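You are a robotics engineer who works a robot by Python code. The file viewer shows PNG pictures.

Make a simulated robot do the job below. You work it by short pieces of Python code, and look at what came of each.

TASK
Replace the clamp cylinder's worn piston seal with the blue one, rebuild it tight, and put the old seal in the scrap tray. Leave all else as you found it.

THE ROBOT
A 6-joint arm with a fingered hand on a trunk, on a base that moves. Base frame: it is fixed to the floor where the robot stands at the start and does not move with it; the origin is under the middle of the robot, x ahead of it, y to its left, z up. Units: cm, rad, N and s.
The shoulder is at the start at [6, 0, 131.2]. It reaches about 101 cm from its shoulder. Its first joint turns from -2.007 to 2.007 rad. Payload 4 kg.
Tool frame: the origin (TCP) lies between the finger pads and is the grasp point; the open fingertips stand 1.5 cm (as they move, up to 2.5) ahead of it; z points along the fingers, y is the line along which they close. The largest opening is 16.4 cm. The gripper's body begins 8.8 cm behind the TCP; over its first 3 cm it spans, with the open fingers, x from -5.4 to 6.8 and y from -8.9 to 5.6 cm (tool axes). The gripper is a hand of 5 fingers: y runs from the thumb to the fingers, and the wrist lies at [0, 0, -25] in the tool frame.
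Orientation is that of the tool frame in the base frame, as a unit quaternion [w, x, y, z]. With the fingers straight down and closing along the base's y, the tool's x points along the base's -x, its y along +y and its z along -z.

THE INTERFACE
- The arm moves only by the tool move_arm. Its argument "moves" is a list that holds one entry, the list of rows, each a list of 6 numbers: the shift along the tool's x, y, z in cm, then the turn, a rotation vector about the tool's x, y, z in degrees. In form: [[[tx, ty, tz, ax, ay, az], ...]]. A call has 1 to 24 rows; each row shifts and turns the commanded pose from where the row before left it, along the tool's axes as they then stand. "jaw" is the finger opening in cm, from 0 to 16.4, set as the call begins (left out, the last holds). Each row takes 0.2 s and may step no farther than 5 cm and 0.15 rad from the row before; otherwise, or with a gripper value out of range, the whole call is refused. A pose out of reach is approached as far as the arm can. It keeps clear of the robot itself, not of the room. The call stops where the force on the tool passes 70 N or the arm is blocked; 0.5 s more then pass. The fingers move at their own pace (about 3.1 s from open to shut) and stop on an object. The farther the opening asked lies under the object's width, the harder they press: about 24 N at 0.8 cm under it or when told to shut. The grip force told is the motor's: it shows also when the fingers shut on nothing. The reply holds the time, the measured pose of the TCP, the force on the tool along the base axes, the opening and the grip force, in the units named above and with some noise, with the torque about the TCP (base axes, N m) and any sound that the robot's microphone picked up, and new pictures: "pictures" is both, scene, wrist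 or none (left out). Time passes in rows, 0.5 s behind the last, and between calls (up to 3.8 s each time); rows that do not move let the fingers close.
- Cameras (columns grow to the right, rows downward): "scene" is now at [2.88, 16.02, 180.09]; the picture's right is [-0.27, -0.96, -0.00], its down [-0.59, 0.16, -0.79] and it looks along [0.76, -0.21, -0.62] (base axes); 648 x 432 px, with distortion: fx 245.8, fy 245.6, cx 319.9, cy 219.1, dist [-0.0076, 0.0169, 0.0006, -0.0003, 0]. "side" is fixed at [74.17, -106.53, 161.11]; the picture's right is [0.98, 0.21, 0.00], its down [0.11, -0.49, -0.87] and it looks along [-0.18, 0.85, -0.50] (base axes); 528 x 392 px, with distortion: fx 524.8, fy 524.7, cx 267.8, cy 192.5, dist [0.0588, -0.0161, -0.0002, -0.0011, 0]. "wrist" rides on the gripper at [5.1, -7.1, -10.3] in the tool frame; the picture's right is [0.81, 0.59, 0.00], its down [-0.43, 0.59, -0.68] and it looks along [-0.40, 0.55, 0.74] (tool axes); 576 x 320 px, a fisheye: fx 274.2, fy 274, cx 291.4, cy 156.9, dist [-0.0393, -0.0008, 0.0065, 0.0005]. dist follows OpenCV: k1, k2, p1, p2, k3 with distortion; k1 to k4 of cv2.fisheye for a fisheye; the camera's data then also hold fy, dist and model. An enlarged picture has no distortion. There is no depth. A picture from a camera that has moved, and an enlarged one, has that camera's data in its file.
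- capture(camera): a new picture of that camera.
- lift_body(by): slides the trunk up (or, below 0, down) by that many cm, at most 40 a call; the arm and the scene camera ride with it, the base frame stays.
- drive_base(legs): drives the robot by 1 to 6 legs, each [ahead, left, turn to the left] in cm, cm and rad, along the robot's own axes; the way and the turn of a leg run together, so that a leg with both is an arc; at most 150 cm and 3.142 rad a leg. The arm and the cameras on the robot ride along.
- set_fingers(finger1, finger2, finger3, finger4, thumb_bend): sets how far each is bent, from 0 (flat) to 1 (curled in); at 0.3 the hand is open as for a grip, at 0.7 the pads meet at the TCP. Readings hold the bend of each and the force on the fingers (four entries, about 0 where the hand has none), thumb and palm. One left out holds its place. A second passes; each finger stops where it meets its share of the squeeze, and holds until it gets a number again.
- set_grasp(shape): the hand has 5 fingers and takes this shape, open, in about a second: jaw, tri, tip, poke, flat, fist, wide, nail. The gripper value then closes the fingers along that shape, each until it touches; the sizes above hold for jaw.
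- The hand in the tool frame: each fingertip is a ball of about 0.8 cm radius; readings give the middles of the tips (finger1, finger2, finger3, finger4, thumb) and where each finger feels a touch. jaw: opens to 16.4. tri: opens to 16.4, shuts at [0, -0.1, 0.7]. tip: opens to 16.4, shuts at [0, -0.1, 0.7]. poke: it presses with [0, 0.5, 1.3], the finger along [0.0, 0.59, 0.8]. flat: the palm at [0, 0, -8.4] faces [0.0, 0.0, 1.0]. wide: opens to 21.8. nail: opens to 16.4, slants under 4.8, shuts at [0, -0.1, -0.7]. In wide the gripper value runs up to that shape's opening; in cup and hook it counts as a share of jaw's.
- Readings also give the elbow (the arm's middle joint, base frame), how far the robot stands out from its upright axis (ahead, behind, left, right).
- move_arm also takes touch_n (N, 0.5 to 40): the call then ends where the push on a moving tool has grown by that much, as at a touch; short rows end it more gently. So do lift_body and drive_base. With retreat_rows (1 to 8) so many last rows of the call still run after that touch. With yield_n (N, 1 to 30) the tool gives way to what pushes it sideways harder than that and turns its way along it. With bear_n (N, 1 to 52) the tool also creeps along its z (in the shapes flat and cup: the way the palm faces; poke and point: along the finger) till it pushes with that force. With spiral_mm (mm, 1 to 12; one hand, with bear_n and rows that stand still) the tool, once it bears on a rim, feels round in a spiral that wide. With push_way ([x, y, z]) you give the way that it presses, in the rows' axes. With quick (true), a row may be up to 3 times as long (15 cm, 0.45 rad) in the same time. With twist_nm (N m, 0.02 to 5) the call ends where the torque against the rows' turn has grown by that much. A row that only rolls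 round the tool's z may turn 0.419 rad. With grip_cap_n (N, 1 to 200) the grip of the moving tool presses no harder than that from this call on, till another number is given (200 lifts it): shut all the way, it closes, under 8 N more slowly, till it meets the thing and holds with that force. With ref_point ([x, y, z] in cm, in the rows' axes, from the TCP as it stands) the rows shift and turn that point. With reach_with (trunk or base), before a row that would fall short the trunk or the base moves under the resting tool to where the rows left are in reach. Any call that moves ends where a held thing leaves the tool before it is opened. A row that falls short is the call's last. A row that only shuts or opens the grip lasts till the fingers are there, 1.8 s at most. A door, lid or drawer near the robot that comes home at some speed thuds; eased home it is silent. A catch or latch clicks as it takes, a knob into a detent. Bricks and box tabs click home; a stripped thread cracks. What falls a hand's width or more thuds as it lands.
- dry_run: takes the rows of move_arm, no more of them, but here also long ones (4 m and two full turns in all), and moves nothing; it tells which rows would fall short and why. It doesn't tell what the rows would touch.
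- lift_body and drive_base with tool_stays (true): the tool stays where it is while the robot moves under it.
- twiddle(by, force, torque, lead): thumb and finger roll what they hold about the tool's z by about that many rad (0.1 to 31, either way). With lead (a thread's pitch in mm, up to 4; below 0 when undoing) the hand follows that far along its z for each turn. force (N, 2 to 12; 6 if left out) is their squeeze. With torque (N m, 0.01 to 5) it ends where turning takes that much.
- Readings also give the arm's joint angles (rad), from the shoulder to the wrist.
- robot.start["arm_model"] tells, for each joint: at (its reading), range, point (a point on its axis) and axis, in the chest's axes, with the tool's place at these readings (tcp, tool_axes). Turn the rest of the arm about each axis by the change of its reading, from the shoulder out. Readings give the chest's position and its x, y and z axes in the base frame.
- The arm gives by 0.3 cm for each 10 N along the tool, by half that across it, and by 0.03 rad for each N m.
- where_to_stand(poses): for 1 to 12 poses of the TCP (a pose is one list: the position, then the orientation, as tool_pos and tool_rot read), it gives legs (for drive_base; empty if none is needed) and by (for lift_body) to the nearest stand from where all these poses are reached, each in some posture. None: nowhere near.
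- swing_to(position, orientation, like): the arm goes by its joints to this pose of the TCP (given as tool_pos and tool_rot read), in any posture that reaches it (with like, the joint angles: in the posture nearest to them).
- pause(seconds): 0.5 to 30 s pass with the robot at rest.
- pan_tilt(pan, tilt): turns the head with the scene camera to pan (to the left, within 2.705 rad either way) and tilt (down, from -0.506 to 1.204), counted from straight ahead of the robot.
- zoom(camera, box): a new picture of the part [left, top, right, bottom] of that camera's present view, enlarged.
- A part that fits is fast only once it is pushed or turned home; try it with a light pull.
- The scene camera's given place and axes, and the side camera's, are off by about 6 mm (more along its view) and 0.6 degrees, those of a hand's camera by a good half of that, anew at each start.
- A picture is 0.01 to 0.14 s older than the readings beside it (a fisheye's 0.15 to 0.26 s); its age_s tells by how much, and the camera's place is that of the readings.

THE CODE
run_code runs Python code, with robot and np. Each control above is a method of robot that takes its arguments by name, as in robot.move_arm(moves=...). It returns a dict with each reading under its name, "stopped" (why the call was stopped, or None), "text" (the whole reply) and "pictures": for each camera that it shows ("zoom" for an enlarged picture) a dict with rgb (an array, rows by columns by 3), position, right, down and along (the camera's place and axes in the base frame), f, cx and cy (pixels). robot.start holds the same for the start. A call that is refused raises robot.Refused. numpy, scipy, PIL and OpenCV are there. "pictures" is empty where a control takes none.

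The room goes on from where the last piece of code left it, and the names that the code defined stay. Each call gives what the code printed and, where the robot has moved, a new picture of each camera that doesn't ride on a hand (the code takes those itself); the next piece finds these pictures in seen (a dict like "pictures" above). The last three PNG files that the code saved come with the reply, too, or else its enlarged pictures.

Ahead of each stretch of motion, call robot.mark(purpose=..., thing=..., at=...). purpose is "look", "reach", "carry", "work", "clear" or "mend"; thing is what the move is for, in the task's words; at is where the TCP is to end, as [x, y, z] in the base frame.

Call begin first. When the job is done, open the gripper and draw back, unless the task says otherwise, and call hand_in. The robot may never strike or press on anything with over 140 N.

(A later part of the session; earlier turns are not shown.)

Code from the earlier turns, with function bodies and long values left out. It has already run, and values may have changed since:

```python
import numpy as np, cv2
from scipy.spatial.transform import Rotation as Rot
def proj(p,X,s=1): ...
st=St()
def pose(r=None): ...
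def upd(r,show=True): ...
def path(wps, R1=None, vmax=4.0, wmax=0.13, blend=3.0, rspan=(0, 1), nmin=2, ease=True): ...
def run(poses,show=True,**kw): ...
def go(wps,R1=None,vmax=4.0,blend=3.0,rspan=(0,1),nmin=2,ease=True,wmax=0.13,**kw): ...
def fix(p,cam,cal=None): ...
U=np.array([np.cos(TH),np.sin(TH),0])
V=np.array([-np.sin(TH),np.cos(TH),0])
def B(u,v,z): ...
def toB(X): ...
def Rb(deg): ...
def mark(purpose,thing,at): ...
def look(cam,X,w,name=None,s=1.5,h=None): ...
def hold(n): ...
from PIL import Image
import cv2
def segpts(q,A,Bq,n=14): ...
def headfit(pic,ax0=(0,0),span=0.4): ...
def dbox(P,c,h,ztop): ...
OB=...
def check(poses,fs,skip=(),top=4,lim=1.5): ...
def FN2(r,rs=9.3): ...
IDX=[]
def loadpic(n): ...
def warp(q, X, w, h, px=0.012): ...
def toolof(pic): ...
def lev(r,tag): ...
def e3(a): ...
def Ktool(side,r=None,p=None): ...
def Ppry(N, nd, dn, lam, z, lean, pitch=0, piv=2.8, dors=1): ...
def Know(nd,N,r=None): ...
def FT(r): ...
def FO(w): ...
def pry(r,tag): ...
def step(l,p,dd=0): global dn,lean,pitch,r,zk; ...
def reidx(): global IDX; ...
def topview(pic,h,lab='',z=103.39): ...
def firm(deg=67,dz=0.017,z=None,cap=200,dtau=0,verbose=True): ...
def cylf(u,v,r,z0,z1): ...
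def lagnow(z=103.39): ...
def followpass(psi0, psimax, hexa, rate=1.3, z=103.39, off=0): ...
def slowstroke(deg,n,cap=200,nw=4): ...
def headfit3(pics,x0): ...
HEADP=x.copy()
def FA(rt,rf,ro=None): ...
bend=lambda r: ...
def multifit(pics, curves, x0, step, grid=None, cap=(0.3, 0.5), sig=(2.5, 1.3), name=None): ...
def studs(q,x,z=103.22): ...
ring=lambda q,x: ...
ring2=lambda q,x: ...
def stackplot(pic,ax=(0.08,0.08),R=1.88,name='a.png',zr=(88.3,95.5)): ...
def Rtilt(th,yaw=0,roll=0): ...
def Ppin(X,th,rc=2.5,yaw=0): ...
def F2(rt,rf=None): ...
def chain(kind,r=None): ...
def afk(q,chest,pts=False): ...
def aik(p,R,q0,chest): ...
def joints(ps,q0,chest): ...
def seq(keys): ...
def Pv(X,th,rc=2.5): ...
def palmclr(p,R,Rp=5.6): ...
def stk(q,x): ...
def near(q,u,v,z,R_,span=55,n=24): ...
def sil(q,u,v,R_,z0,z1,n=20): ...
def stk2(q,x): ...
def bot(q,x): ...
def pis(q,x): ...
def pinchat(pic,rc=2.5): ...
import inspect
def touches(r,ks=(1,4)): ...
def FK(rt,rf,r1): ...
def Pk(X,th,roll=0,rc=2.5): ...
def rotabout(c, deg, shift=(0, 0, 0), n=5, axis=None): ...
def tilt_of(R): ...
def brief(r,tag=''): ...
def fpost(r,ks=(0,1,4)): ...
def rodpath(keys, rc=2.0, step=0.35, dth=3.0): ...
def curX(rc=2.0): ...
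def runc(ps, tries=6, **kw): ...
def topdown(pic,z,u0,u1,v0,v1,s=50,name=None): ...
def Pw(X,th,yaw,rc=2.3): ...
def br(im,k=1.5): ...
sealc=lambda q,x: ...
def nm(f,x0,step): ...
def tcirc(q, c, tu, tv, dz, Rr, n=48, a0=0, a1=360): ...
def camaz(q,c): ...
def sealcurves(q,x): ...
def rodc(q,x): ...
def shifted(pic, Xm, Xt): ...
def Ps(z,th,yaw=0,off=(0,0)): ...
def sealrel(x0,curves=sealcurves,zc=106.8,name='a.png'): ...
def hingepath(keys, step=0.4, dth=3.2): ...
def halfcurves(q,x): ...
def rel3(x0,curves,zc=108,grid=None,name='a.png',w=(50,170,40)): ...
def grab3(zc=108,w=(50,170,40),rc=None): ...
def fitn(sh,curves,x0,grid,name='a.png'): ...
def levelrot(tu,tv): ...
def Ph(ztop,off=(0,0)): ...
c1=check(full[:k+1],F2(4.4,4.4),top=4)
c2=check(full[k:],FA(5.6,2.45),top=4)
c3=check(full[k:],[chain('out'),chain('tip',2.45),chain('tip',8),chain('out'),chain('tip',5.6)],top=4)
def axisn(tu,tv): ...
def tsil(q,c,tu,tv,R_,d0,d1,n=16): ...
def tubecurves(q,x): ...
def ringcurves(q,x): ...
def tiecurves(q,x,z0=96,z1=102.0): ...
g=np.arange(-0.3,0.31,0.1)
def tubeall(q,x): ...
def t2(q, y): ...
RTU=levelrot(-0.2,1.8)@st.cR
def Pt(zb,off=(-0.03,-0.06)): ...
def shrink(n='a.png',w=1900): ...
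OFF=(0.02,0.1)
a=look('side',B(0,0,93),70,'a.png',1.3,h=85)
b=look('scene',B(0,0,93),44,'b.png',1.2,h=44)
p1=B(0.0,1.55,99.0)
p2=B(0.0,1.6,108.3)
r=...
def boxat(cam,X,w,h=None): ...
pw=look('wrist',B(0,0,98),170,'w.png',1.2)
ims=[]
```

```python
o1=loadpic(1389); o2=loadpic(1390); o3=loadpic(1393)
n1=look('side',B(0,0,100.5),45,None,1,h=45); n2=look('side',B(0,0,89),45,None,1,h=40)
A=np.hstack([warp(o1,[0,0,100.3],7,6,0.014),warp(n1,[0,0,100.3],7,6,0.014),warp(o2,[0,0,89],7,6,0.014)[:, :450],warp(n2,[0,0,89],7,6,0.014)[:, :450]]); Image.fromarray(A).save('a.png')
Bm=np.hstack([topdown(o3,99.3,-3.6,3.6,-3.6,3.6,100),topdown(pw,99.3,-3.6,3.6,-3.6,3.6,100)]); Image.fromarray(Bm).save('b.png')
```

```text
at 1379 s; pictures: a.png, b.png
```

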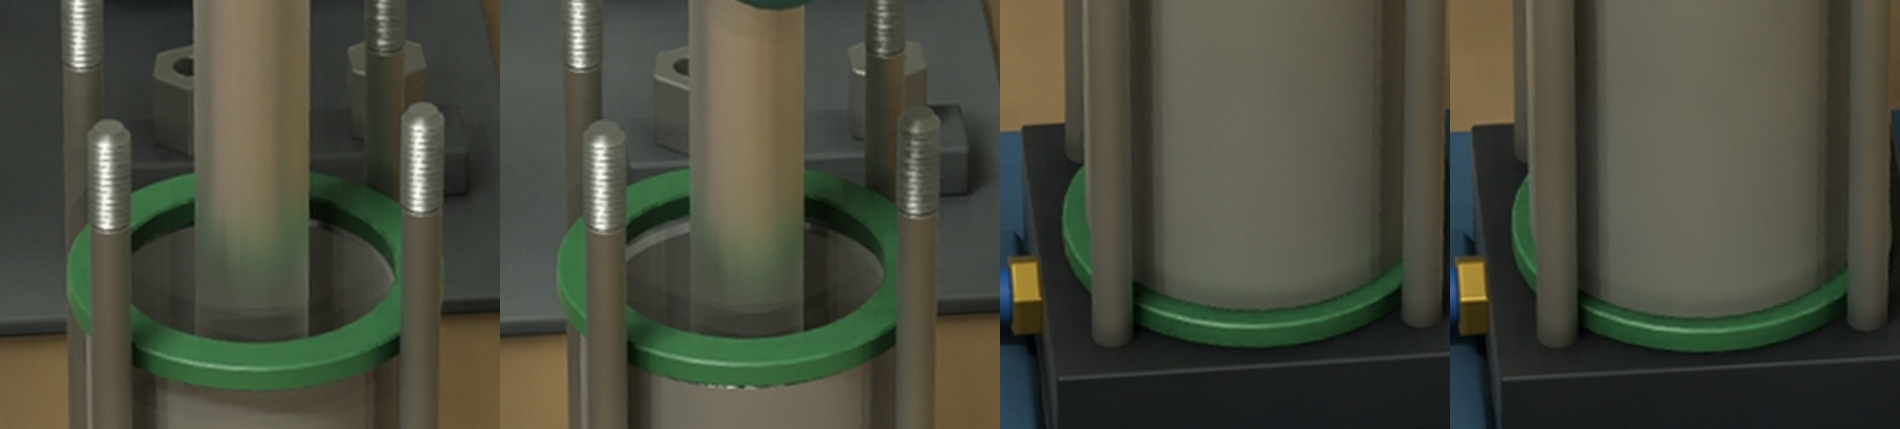

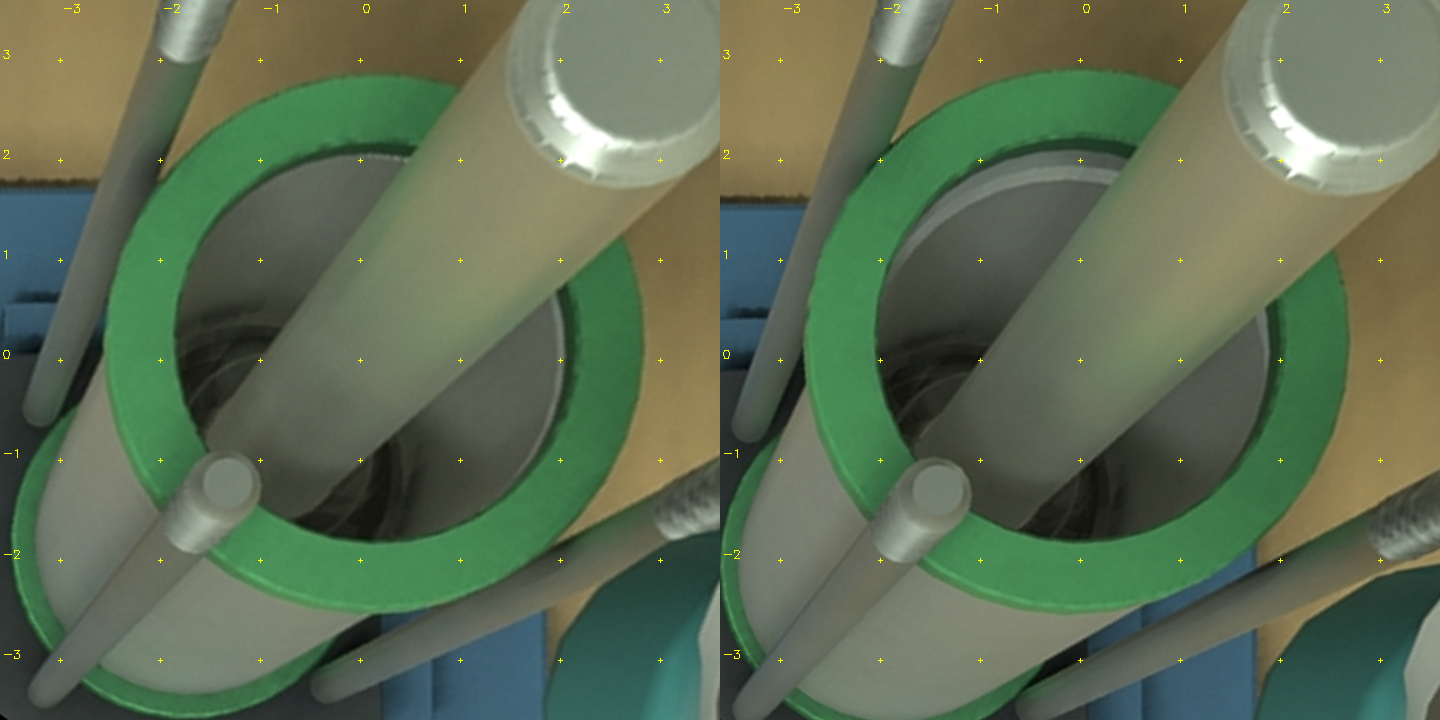

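```python
OB['tube']=cylf(-0.05,-0.05,2.67,88.55,99.35); print(HEADP)
H2=np.array(HEADP[:2]); TG=B(H2[0],H2[1]+0.42,87.6); PT=TG+np.array([0,0,3.2])
mark('reach','cylinder head',TG)
r=robot.set_grasp(shape='nail'); upd(r,False); brief(r); fpost(r,range(5))
ps=path([B(3,-3,109.5),PT+np.array([0,0,12]),PT],Rb(0),vmax=3.0,blend=[3,5])
c1=check(ps[:6],FA(9,9),top=4); c2=check(ps,FA(5.1,5.1),top=5); c3=check(ps[:-4],FA(9,9),top=4); assert min(c1,c2,c3)>0.4
r=run(ps,show=False,jaw=8.6); brief(r); fpost(r,range(5))
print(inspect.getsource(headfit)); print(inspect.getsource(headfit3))
pw=look('wrist',B(*H2,88.1),190,'w.png',1.2)
```

```text
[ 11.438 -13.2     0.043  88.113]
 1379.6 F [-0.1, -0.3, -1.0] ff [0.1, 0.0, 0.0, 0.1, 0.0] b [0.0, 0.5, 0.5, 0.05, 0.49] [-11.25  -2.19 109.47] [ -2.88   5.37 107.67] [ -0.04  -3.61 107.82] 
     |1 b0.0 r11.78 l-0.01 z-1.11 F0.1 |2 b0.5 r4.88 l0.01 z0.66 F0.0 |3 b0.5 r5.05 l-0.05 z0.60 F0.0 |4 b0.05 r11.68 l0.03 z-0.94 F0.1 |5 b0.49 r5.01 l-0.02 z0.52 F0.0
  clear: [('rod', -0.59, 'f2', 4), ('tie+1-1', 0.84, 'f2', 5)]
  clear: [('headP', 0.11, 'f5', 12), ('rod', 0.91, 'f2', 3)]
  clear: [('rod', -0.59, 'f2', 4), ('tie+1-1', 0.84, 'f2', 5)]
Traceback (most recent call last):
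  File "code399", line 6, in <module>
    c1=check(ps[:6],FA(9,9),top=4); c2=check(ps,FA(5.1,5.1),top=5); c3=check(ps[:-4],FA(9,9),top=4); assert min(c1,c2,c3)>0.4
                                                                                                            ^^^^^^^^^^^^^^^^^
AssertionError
at 1380 s; pictures: scene, side
```

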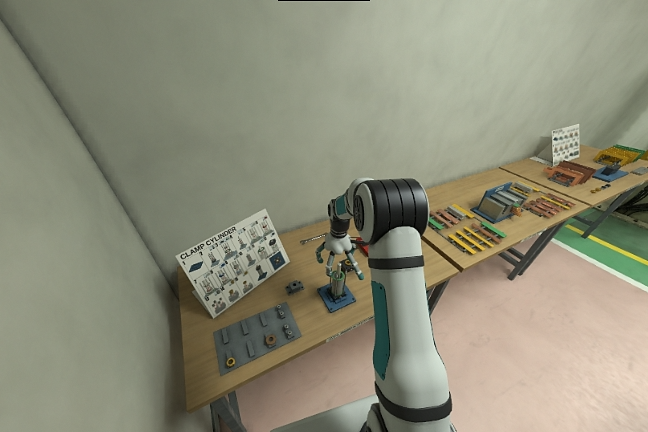

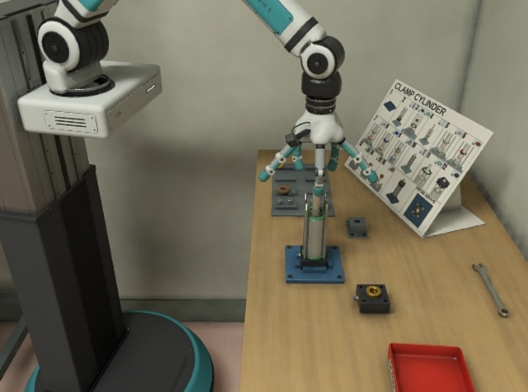

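```python
r=run(ps,show=False,jaw=8.6); brief(r); fpost(r,range(5))
pw=look('wrist',B(*H2,88.1),190,'w.png',1.2)
```

```text
1384.7 F [0.3, 0.2, -0.2] ff [0.0, 0.0, 0.1, 0.1, 0.0] b [0.0, 0.49, 0.49, 0.0, 0.49] [  0.37 -16.39  91.88] [ 8.78 -8.72 90.07] [ 11.62 -17.9   90.07] 
     |1 b0.0 r11.88 l0.04 z-1.11 F0.0 |2 b0.49 r5.02 l0.03 z0.70 F0.0 |3 b0.49 r5.10 l0.06 z0.67 F0.1 |4 b0.0 r11.74 l-0.05 z-1.01 F0.1 |5 b0.49 r5.09 l0.05 z0.70 F0.0
at 1385 s; pictures: scene, side, w.png
```

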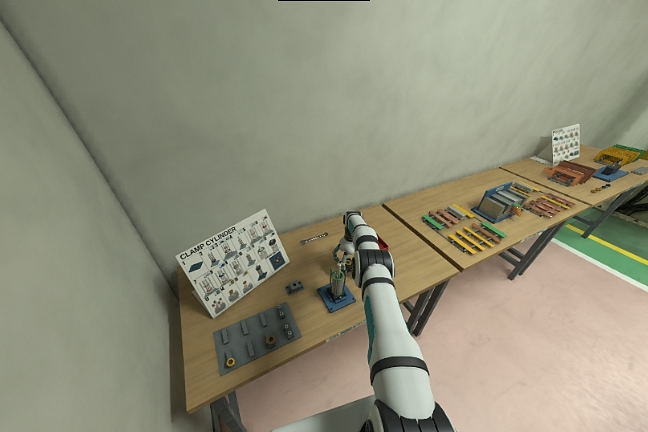

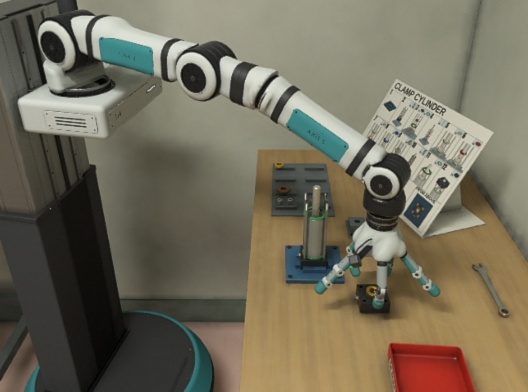

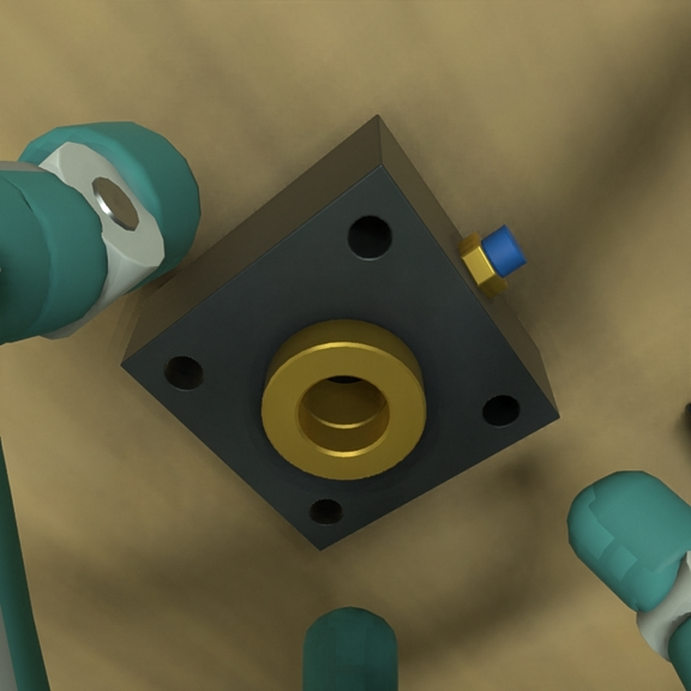

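```python
def headR(yaw,tu,tv):
    n=axisn(tu,tv); e1=np.array([np.cos(np.radians(yaw)),np.sin(np.radians(yaw)),0]); e1=e1-n*(e1@n); e1/=np.linalg.norm(e1); return np.c_[e1,np.cross(n,e1),n]
HH,HW,HR=2.5,2.93,0.36
def headcurves(q,x):
    c=np.array(x[:3]); yaw=x[3]; tu,tv=(x[4],x[5]) if len(x)>4 else (0,0); M=headR(yaw,tu,tv); cam=M.T@(toB(q['position'])-c); L=[]
    T=lambda *p:c+M@np.array(p,float)
    for k in range(4):
        n=np.array([np.cos(k*np.pi/2),np.sin(k*np.pi/2)]); t=np.array([-n[1],n[0]]); A_=n*HW-t*HW*0.95; B_=n*HW+t*HW*0.95
        L.append(segpts(q,T(*A_,0),T(*B_,0),14))
        if cam[:2]@n>HW+1:
            L.append(segpts(q,T(*A_,-HH),T(*B_,-HH),10))
            for s in (1,-1): L.append(segpts(q,T(*(n*HW+s*t*HW),-0.1),T(*(n*HW+s*t*HW),-HH+0.1),6))
    for su in (1,-1):
        for sv in (1,-1): L.append(tcirc(q,T(2.16*su,2.16*sv,0),tu,tv,0,HR,10))
    return L
x,s=multifit([pw],headcurves,[H2[0],H2[1],88.1,0.7],[0.05,0.05,0.05,1],[g,g,[-0.2,0,0.2],[0]],name='a.png'); print(x,s,toB(toolof(pw)[0]),toB(st.cp))
```

```text
[ 11.473 -13.225  88.334   0.702] 0.431 [ 11.463 -12.984  90.806] [ 11.438 -12.78   90.8  ]
at 1385 s; pictures: a.png
```

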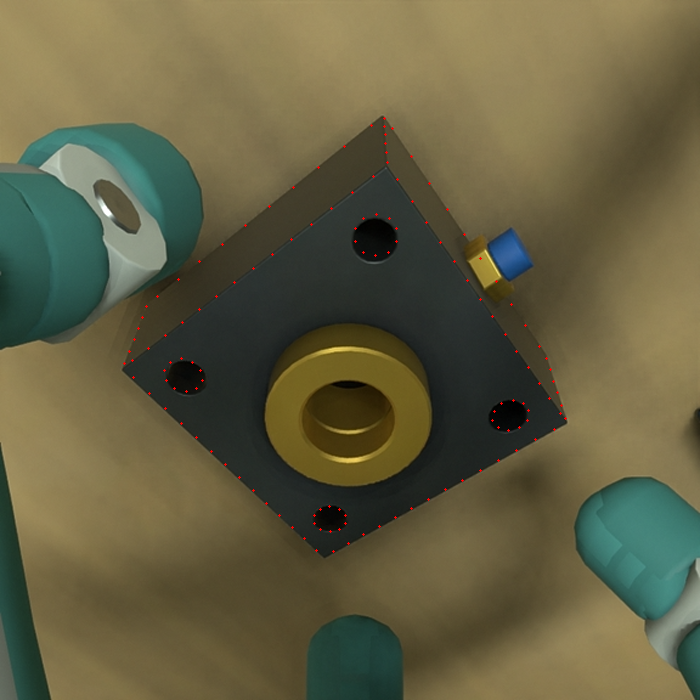

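```python
TG=st.cp+0.1*V+np.array([0,0,-3.08]); RG=Rb(0.7)
r=go([TG],RG,vmax=1.2,show=False); brief(r)
r=run(hold(4),show=False,jaw=5.4,grip_cap_n=14); brief(r); fpost(r,(1,2,4))
r=run(hold(1),show=False); brief(r); fpost(r,(1,2,4)); touches(r,(1,2,4)); print(r['grip_width'],r['grasp_force'])
pw=look('wrist',B(*H2,88.1),210,None,1)
x,s=multifit([pw],headcurves,[11.47,-13.3,88.3,0.7],[0.05,0.05,0.05,1],[g,g,[-0.2,0,0.2],[0]],name='a.png'); print(x,s,x[:3]-toB(toolof(pw)[0]))
```

```text
1385.9 F [0.8, 0.7, 0.1] ff [0.0, 0.1, 0.1, 0.0, 0.1] b [0.0, 0.49, 0.49, 0.0, 0.49] [  0.09 -16.56  88.98] [ 8.44 -8.83 87.13] [ 11.35 -17.99  87.13] 
 1387.8 F [-0.3, -0.5, 2.2] ff [0.0, 6.1, 6.4, 0.1, 12.7] b [0.23, 0.56, 0.56, 0.17, 0.52] [  1.95 -15.99  87.65] [ 9.21 -9.79 87.45] [ 11.41 -16.81  87.51] 
     |2 b0.56 r3.81 l0.08 z0.42 F6.1 |3 b0.56 r3.82 l-0.17 z0.52 F6.4 |5 b0.52 r3.90 l0.00 z0.37 F12.7
 1388.1 F [-0.5, 0.5, 1.5] ff [0.0, 6.1, 6.2, 0.0, 12.2] b [0.27, 0.56, 0.56, 0.17, 0.52] [  2.41 -15.81  87.35] [ 9.2  -9.76 87.42] [ 11.45 -16.8   87.59] 
     |2 b0.56 r3.81 l0.08 z0.42 F6.1 |3 b0.56 r3.84 l-0.12 z0.40 F6.2 |5 b0.52 r3.91 l-0.04 z0.26 F12.2
     |2: F6.1 tip[ 9.2  -9.76 87.42] c[  9.27 -10.27  87.48] |3: F6.2 tip[13.54 -9.7  87.43] c[ 13.57 -10.28  87.45] |5: F12.2 tip[ 11.45 -16.8   87.59] c[ 11.38 -16.29  87.54]
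6.8 14.4
[ 11.378 -13.291  88.305   0.616] 0.422 [ 0.047 -0.522  0.585]
at 1388 s; pictures: scene, side, a.png
```

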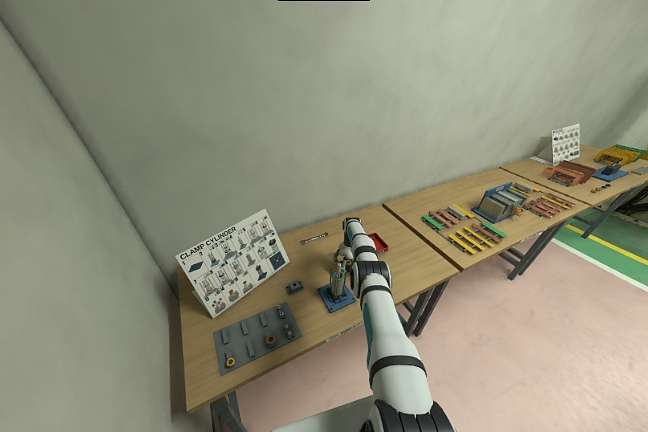

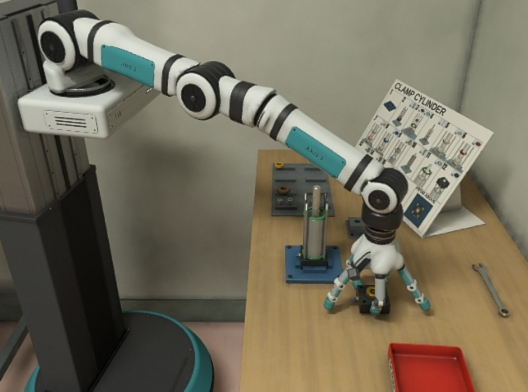

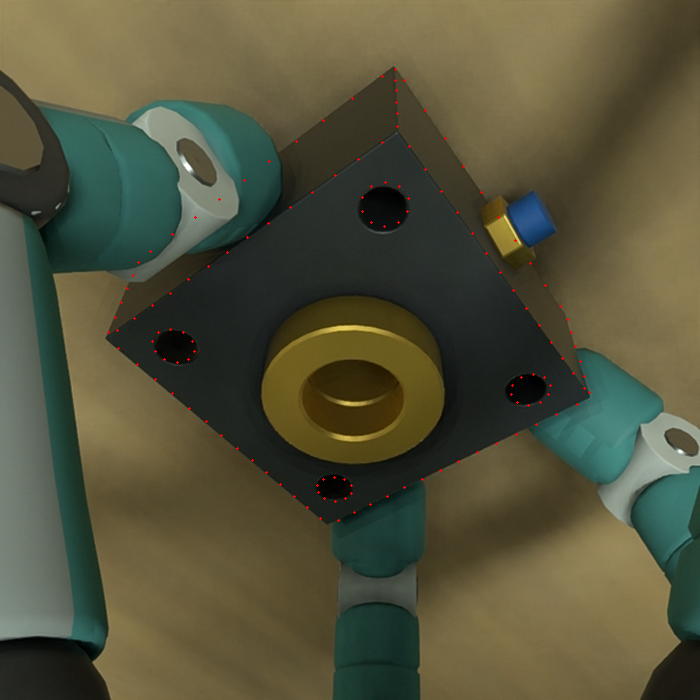

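```python
OB.pop('headP',None)
PA=B(-0.08,0.5,110.0); mark('carry','cylinder head',B(-0.08,0.5,101.5))
ps=path([st.cp+np.array([0,0,15]),B(5,-5.5,111.5),PA+np.array([0,0,1.2])+1.0*U-1.0*V,PA],Rb(0.0),vmax=2.6,blend=[6,4,1.0])
bb=np.array([toB(p)+[0,-0.5,-2.7] for p,R in ps]); print(np.c_[np.hypot(bb[:,0],bb[:,1]),bb[:,2]].round(1).tolist()); assert check(ps,FN2(3.9),top=4)>0.5
r=run(ps,show=False); brief(r); fpost(r,(1,2,4))
if r['stopped']: st.cp,st.cR=pose(r)
a=look('side',B(0,0,106),80,None,1,h=85); b=look('scene',B(0,0,106),50,None,1,h=50); pw=look('wrist',B(0,0,108),230,None,1)
xti=fitn([a,b,pw],tiecurves,[-0.06,-0.05,0],[g,g,[-1,0,1]],None)
for pics in ([pw],[a,b,pw]):
    x,s=multifit(pics,headcurves,[0,0,110.5,0,0,0],[0.05,0.05,0.05,1,1,1],[g,g,[-0.2,0,0.2],[0],[0],[-3,0,3]],name='a.png'); print(x,s)
shrink()
```

```text
[[17.5, 85.5], [17.5, 87.1], [17.5, 89.7], [17.5, 92.3], [17.4, 94.9], [17.0, 97.4], [16.2, 99.9], [14.8, 102.1], [13.1, 104.0], [11.2, 105.7], [9.2, 107.3], [6.8, 108.4], [4.2, 108.6], [1.7, 108.4], [0.3, 107.6], [0.1, 107.3]]
  clear: > 1.5
 1392.4 F [0.3, -0.3, -3.4] ff [0.0, 6.4, 5.9, 0.0, 12.4] b [0.27, 0.56, 0.56, 0.17, 0.52] [ -8.97  -2.47 109.69] [ -2.18   3.48 109.69] [ -0.05  -3.62 109.66] 
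     |2 b0.56 r3.70 l0.06 z0.42 F6.4 |3 b0.56 r3.75 l-0.01 z0.39 F5.9 |5 b0.52 r4.06 l-0.04 z0.45 F12.4
[-0.064 -0.054 -0.065] 0.316
[  0.111  -0.412 110.355   0.203   1.764  -1.111] 0.404
[  0.119  -0.347 110.23   -0.497   0.151  -2.092] 0.4
at 1392 s; pictures: scene, side, a.png
```

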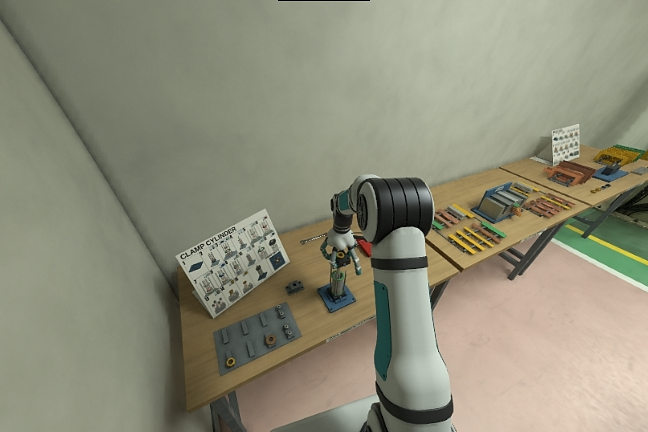

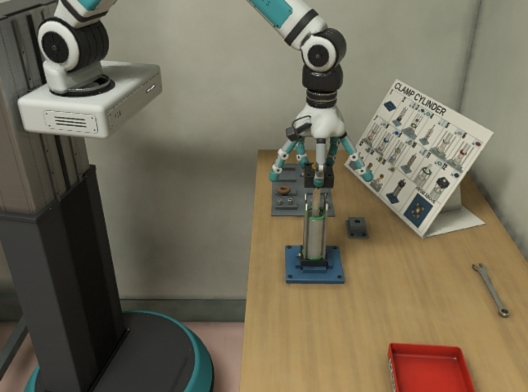

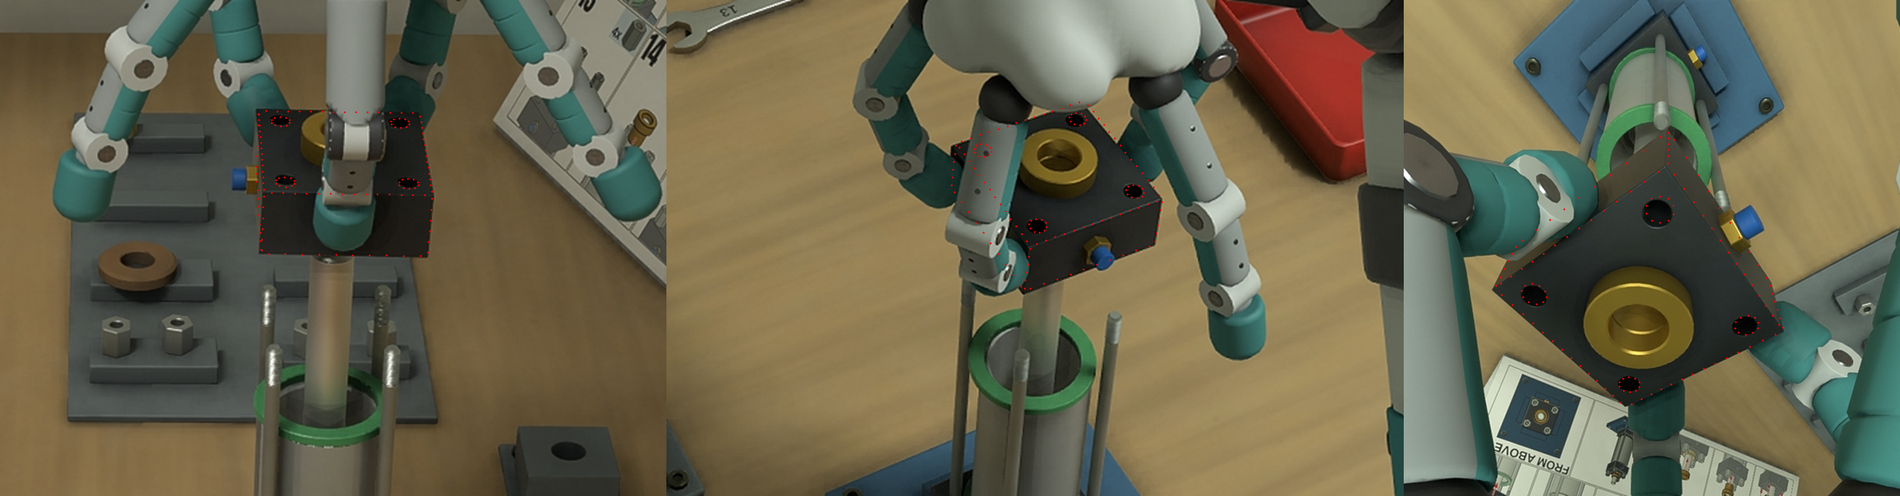

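```python
x,s=multifit([a,b],headcurves,[0.1,-0.35,110.25,0,0,-2],[0.05,0.05,0.05,1,1,1],None); print(x,s)
xr,s=multifit([a,b],lambda q,x:sil(q,x[0],x[1],0.8,103.3,105.6,16),[0,0],0.04,[g,g]); print('rod',xr,s)
xh=np.array([0.11,-0.37,110.27,-0.25,0.6,-1.9])
cHd=st.cR.T@(B(*xh[:3])-st.cp); RHD=Rot.from_rotvec([0,0,np.radians(-xh[3])]).as_matrix()@levelrot(xh[4],xh[5])@st.cR
HOFF=np.array([-0.06,0.0])
def Phd(z,off=None): o=HOFF if off is None else off; return B(o[0],o[1],z)-RHD@cHd,RHD
r=go([Phd(109.75)[0]],RHD,vmax=0.4,wmax=0.03,show=False); brief(r)
a=look('side',B(0,0,106),70,None,1,h=75); b=look('scene',B(0,0,106),44,None,1,h=44); pw=look('wrist',B(0,0,108),230,None,1)
for pics in ([pw],[a,b],[a,b,pw]):
    x,s=multifit(pics,headcurves,[*HOFF,109.75,0,0,0],[0.05,0.05,0.05,1,1,1],[[-0.1,0,0.1]]*3+[[0]]*3,name='a.png'); print(x,s)
shrink()
```

```text
[  0.106  -0.257 110.188  -0.366  -0.039  -2.122] 0.435
rod [-0.069 -0.075] 0.391
 1393.2 F [0.2, 0.5, -2.1] ff [0.1, 6.4, 6.2, 0.0, 12.6] b [0.27, 0.56, 0.56, 0.17, 0.52] [ -8.99  -2.22 109.06] [ -2.25   3.78 108.93] [ -0.06  -3.3  109.16] 
[ -0.078  -0.043 109.822   0.885   0.977  -0.27 ] 0.4
[ -0.047   0.104 109.641   0.302  -0.47   -0.434] 0.412
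[ -0.046   0.081 109.673   0.509  -0.438  -0.047] 0.385
at 1393 s; pictures: scene, side, a.png
```

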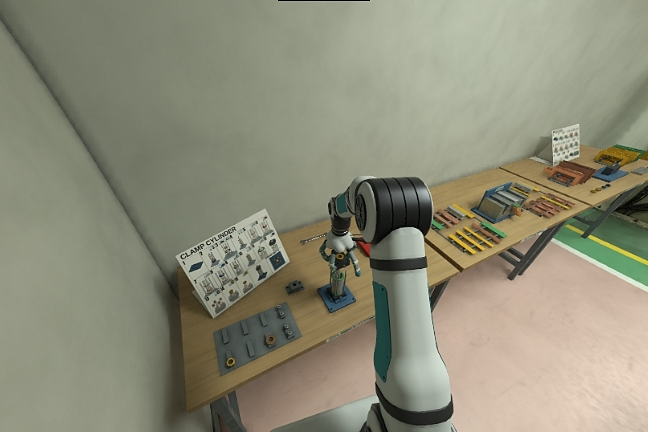

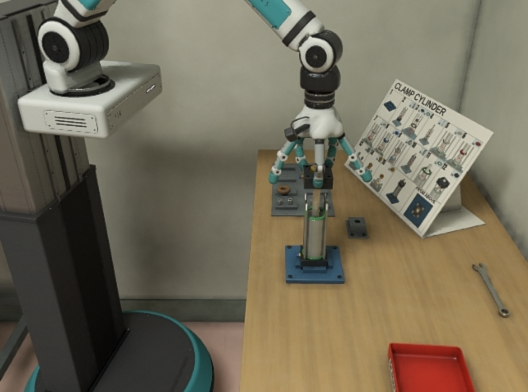

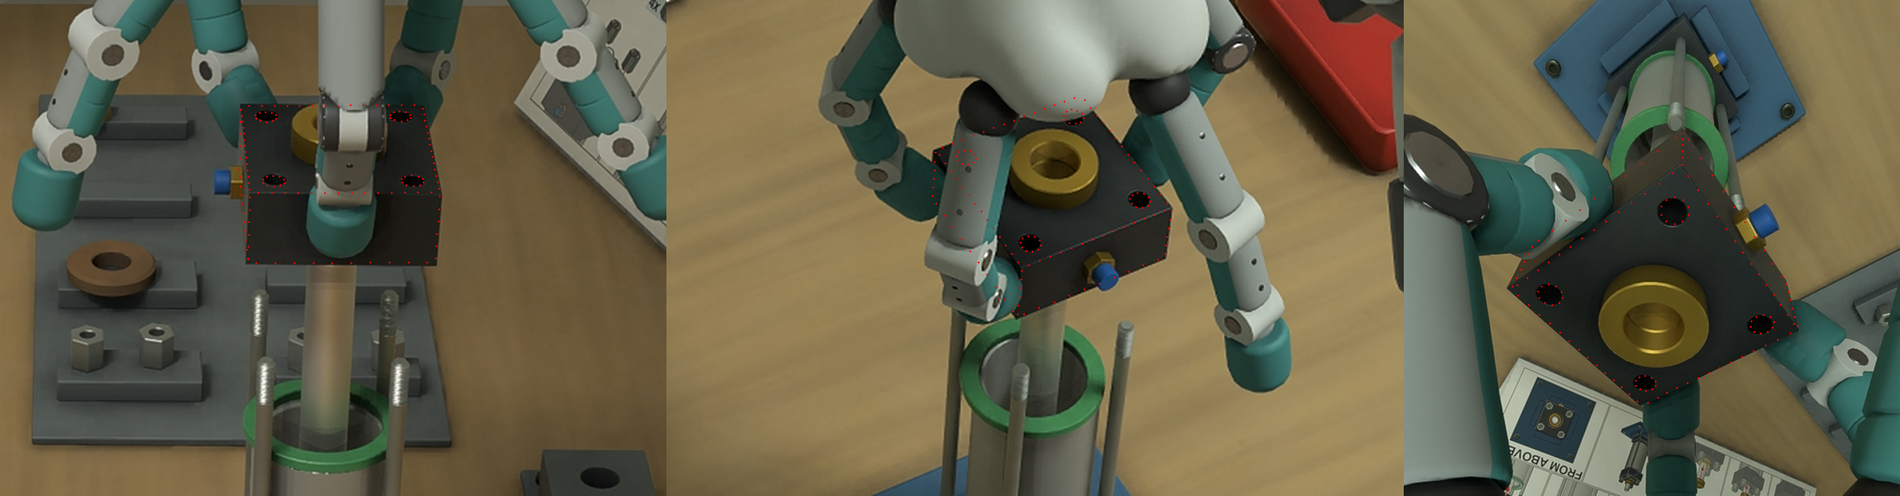

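```python
HOFF=np.array([-0.07,-0.12]); RHD=Rot.from_rotvec([0,0,np.radians(-0.35)]).as_matrix()@RHD
r=run(path([Phd(109.55)[0],Phd(106.25)[0]],RHD,vmax=0.25,ease=False,blend=0.1,rspan=(0,0.15)),show=False,touch_n=3.0); brief(r); fpost(r,(1,2,4))
if r['stopped']: st.cp=pose(r)[0]
a=look('side',B(0,0,104),70,None,1,h=75); b=look('scene',B(0,0,104),44,None,1,h=44); pw=look('wrist',B(0,0,105),230,None,1)
xti=fitn([a,b],lambda q,x:tiecurves(q,x,93,98.5),[-0.06,-0.05,0],[g,g,[-1,0,1]],None)
for pics in ([pw],[a,b],[a,b,pw]):
    x,s=multifit(pics,headcurves,[-0.06,-0.05,106.2,0,0,0],[0.05,0.05,0.05,1,1,1],[[-0.1,0,0.1]]*3+[[0]]*3,name='a.png'); print(x,s)
shrink()
```

```text
1396.5 F [0.3, 0.0, -2.0] ff [0.0, 6.5, 6.8, 0.0, 13.4] b [0.27, 0.57, 0.56, 0.17, 0.52] [ -9.11  -2.23 105.5 ] [ -2.47   3.61 105.41] [ -0.19  -3.4  105.6 ] 
     |2 b0.57 r3.72 l-0.12 z0.39 F6.5 |3 b0.56 r3.78 l0.10 z0.50 F6.8 |5 b0.52 r4.06 l-0.04 z0.45 F13.4
[-0.077 -0.02  -0.301] 0.266
[ -0.03   -0.205 106.308   0.225  -0.254   0.038] 0.407
[ -0.055  -0.065 106.189   0.254  -0.879  -1.08 ] 0.397
[ -0.032  -0.171 106.23   -0.474  -1.103  -0.83 ] 0.383
at 1397 s; pictures: scene, side, a.png
```

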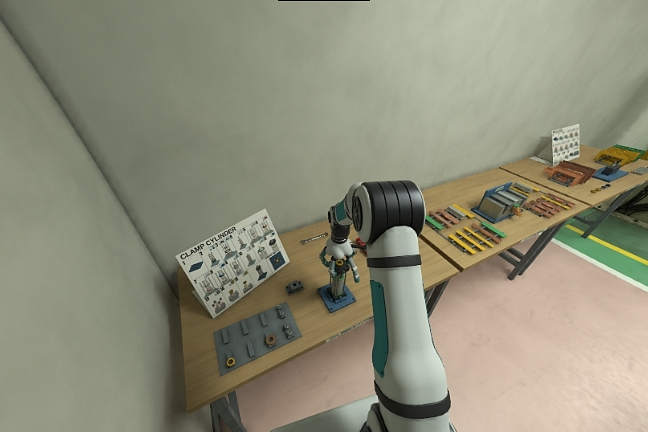

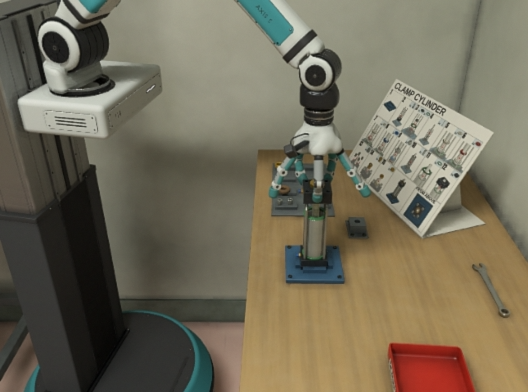

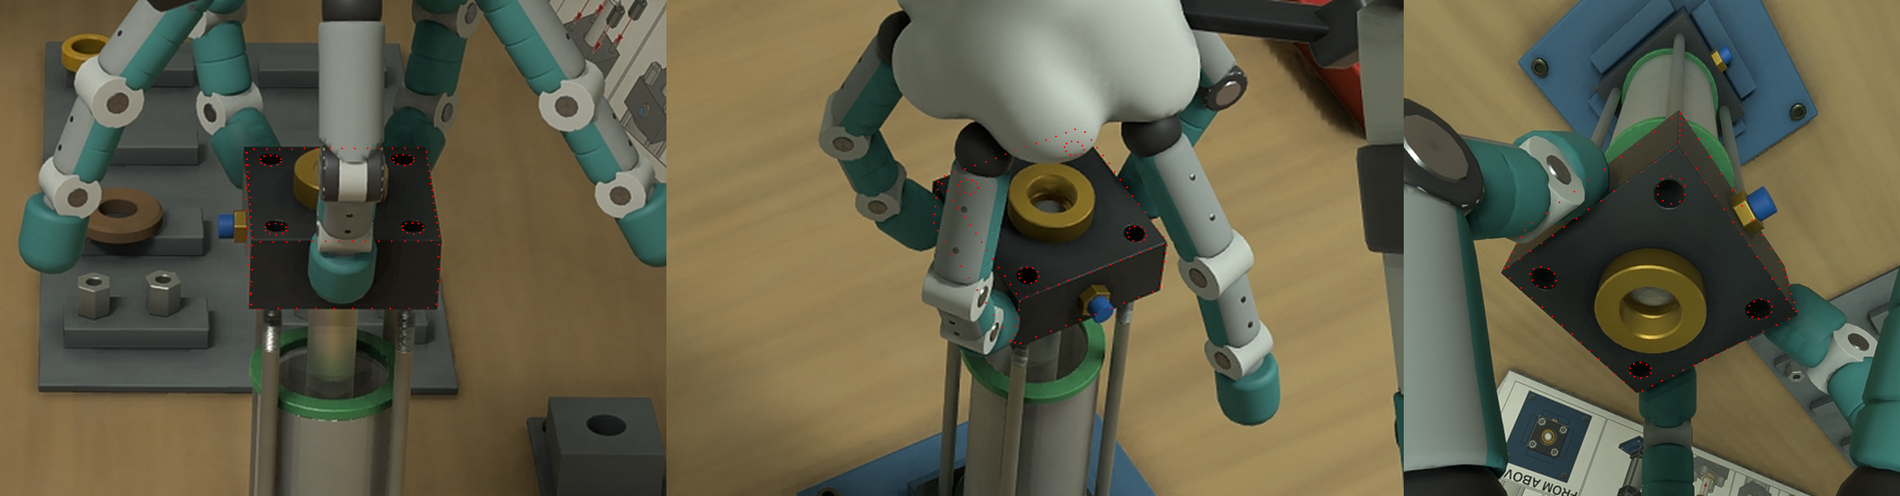

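```python
HOFF=np.array([-0.08,-0.08])
r=run(path([Phd(106.1)[0],Phd(101.8)[0]],RHD,vmax=0.22,ease=False,blend=0.1),show=False,touch_n=5.0); brief(r); fpost(r,(1,2,4)); print(toB(pose(r)[0]))
if r['stopped']: st.cp=pose(r)[0]
a=look('side',B(0,0,101),70,None,1,h=75); b=look('scene',B(0,0,101),44,None,1,h=44); pw=look('wrist',B(0,0,102),230,None,1)
ztop=toB(pose(r)[0]+RHD@cHd)[2]; print(ztop)
for pics in ([pw],[a,b],[a,b,pw]):
    x,s=multifit(pics,headcurves,[-0.06,-0.05,ztop,0,0,0],[0.05,0.05,0.05,1,1,1],[[-0.1,0,0.1]]*2+[[-0.2,0,0.2]]+[[0]]*3,name='a.png'); print(x,s)
shrink()
```

```text
1401.4 F [0.0, -0.7, -3.3] ff [0.1, 4.5, 4.5, 0.0, 10.0] b [0.27, 0.58, 0.58, 0.17, 0.52] [ -8.91  -2.24 101.32] [ -1.89   3.52 101.37] [ -0.07  -3.07 101.68] stopped in row 21: the force on the tool changed by as much as was asked; the commanded pose now lies on the row's line, as far along as the tool got
     |2 b0.58 r3.43 l0.13 z0.27 F4.5 |3 b0.58 r3.65 l-0.11 z0.30 F4.5 |5 b0.52 r3.73 l0.04 z0.19 F10.0
[ -0.003   0.664 101.75 ]
102.05066874901233
[ -0.081   0.033 102.336  -0.225  -0.45    0.395] 0.355
[ -0.043   0.082 102.026   0.154  -1.092   0.572] 0.361
[ -0.024   0.086 102.058  -0.393  -0.645   0.065] 0.327
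at 1401 s; pictures: scene, side, a.png
```

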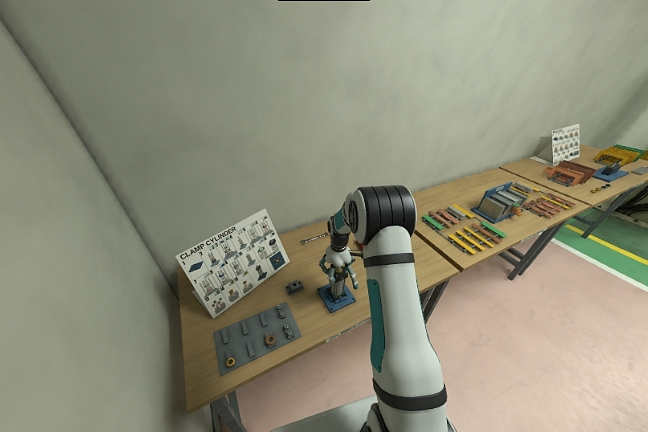

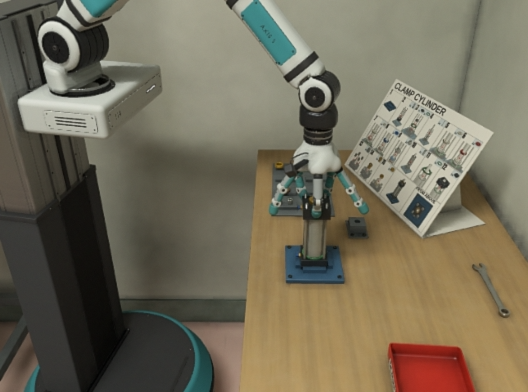

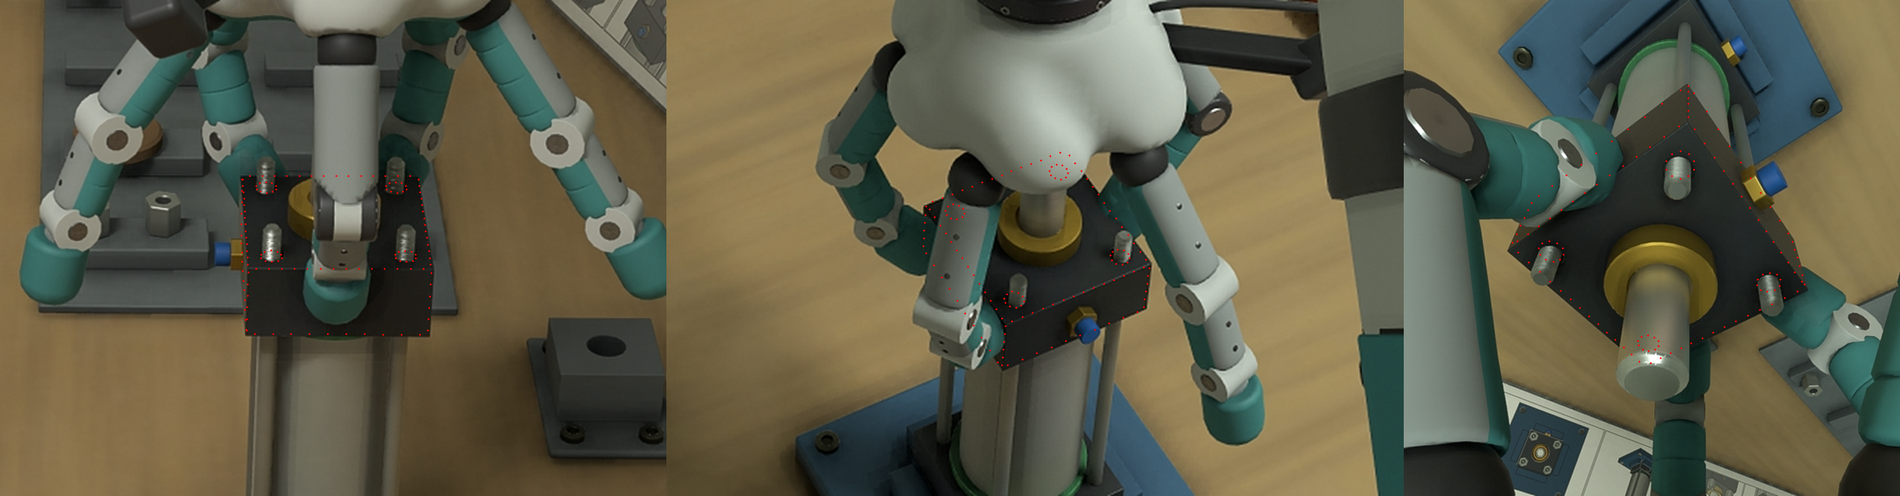

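```python
r=run(path([st.cp+np.array([0,0,-0.18])],vmax=0.1,ease=False),show=False); brief(r)
mark('clear','cylinder head',st.cp+np.array([0,0,7]))
r=run(hold(3),show=False,jaw=8.4); brief(r); fpost(r,(1,2,4))
r=go([st.cp+np.array([0,0,7.5])],Rb(0),vmax=2.5,show=False); brief(r)
OB['head']=dbox(0,0,2.93,2.93,99.4,102.05) if len(inspect.signature(dbox).parameters)==6 else None; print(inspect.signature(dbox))
a=look('side',B(0,0,102),45,None,1,h=50); b=look('scene',B(0,0,102),30,None,1,h=30); pw=look('wrist',B(0,0,102),140,'w.png',1.2)
o1=loadpic(1362); o2=loadpic(1354); o3=loadpic(1360); n2=look('side',B(0,-2.5,99),35,None,1,h=30)
A=np.hstack([warp(o1,[0,0,102.3],7.4,6.5,0.015),warp(a,[0,0,102.3],7.4,6.5,0.015),warp(o2,[0,-2.5,99.3],6.5,6.5,0.015),warp(n2,[0,-2.5,99.3],6.5,6.5,0.015)]); Image.fromarray(A).save('a.png')
for pics in ([o3],[pw],[a,b],[o1]):
    x,s=multifit(pics,headcurves,[-0.06,0,102.1,0,0,0] if len(pics)>1 else [-0.06,0,102.1,0],[0.05,0.05,0.05,1,1,1][:6 if len(pics)>1 else 4],([[-0.1,0,0.1]]*2+[[-0.2,0,0.2]]+[[0]]*3)[:6 if len(pics)>1 else 4]); print(x,s)
```

```text
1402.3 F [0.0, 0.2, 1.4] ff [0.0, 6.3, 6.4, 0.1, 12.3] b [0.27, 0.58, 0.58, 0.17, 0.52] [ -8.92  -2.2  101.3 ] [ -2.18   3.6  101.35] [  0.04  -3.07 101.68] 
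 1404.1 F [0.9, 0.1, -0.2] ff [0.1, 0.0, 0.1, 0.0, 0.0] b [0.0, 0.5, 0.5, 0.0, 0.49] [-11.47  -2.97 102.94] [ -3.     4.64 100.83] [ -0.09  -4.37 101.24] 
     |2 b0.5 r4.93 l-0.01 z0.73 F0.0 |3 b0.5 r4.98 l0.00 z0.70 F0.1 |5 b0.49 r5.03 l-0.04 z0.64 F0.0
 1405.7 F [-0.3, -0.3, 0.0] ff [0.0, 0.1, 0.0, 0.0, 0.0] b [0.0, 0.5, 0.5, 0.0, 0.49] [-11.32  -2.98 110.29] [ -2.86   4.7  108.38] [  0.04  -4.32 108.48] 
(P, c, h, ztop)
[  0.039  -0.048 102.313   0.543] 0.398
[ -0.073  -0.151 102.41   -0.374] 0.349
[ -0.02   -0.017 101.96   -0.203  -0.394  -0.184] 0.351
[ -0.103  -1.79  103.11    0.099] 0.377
at 1406 s; pictures: scene, side, w.png, a.png
```

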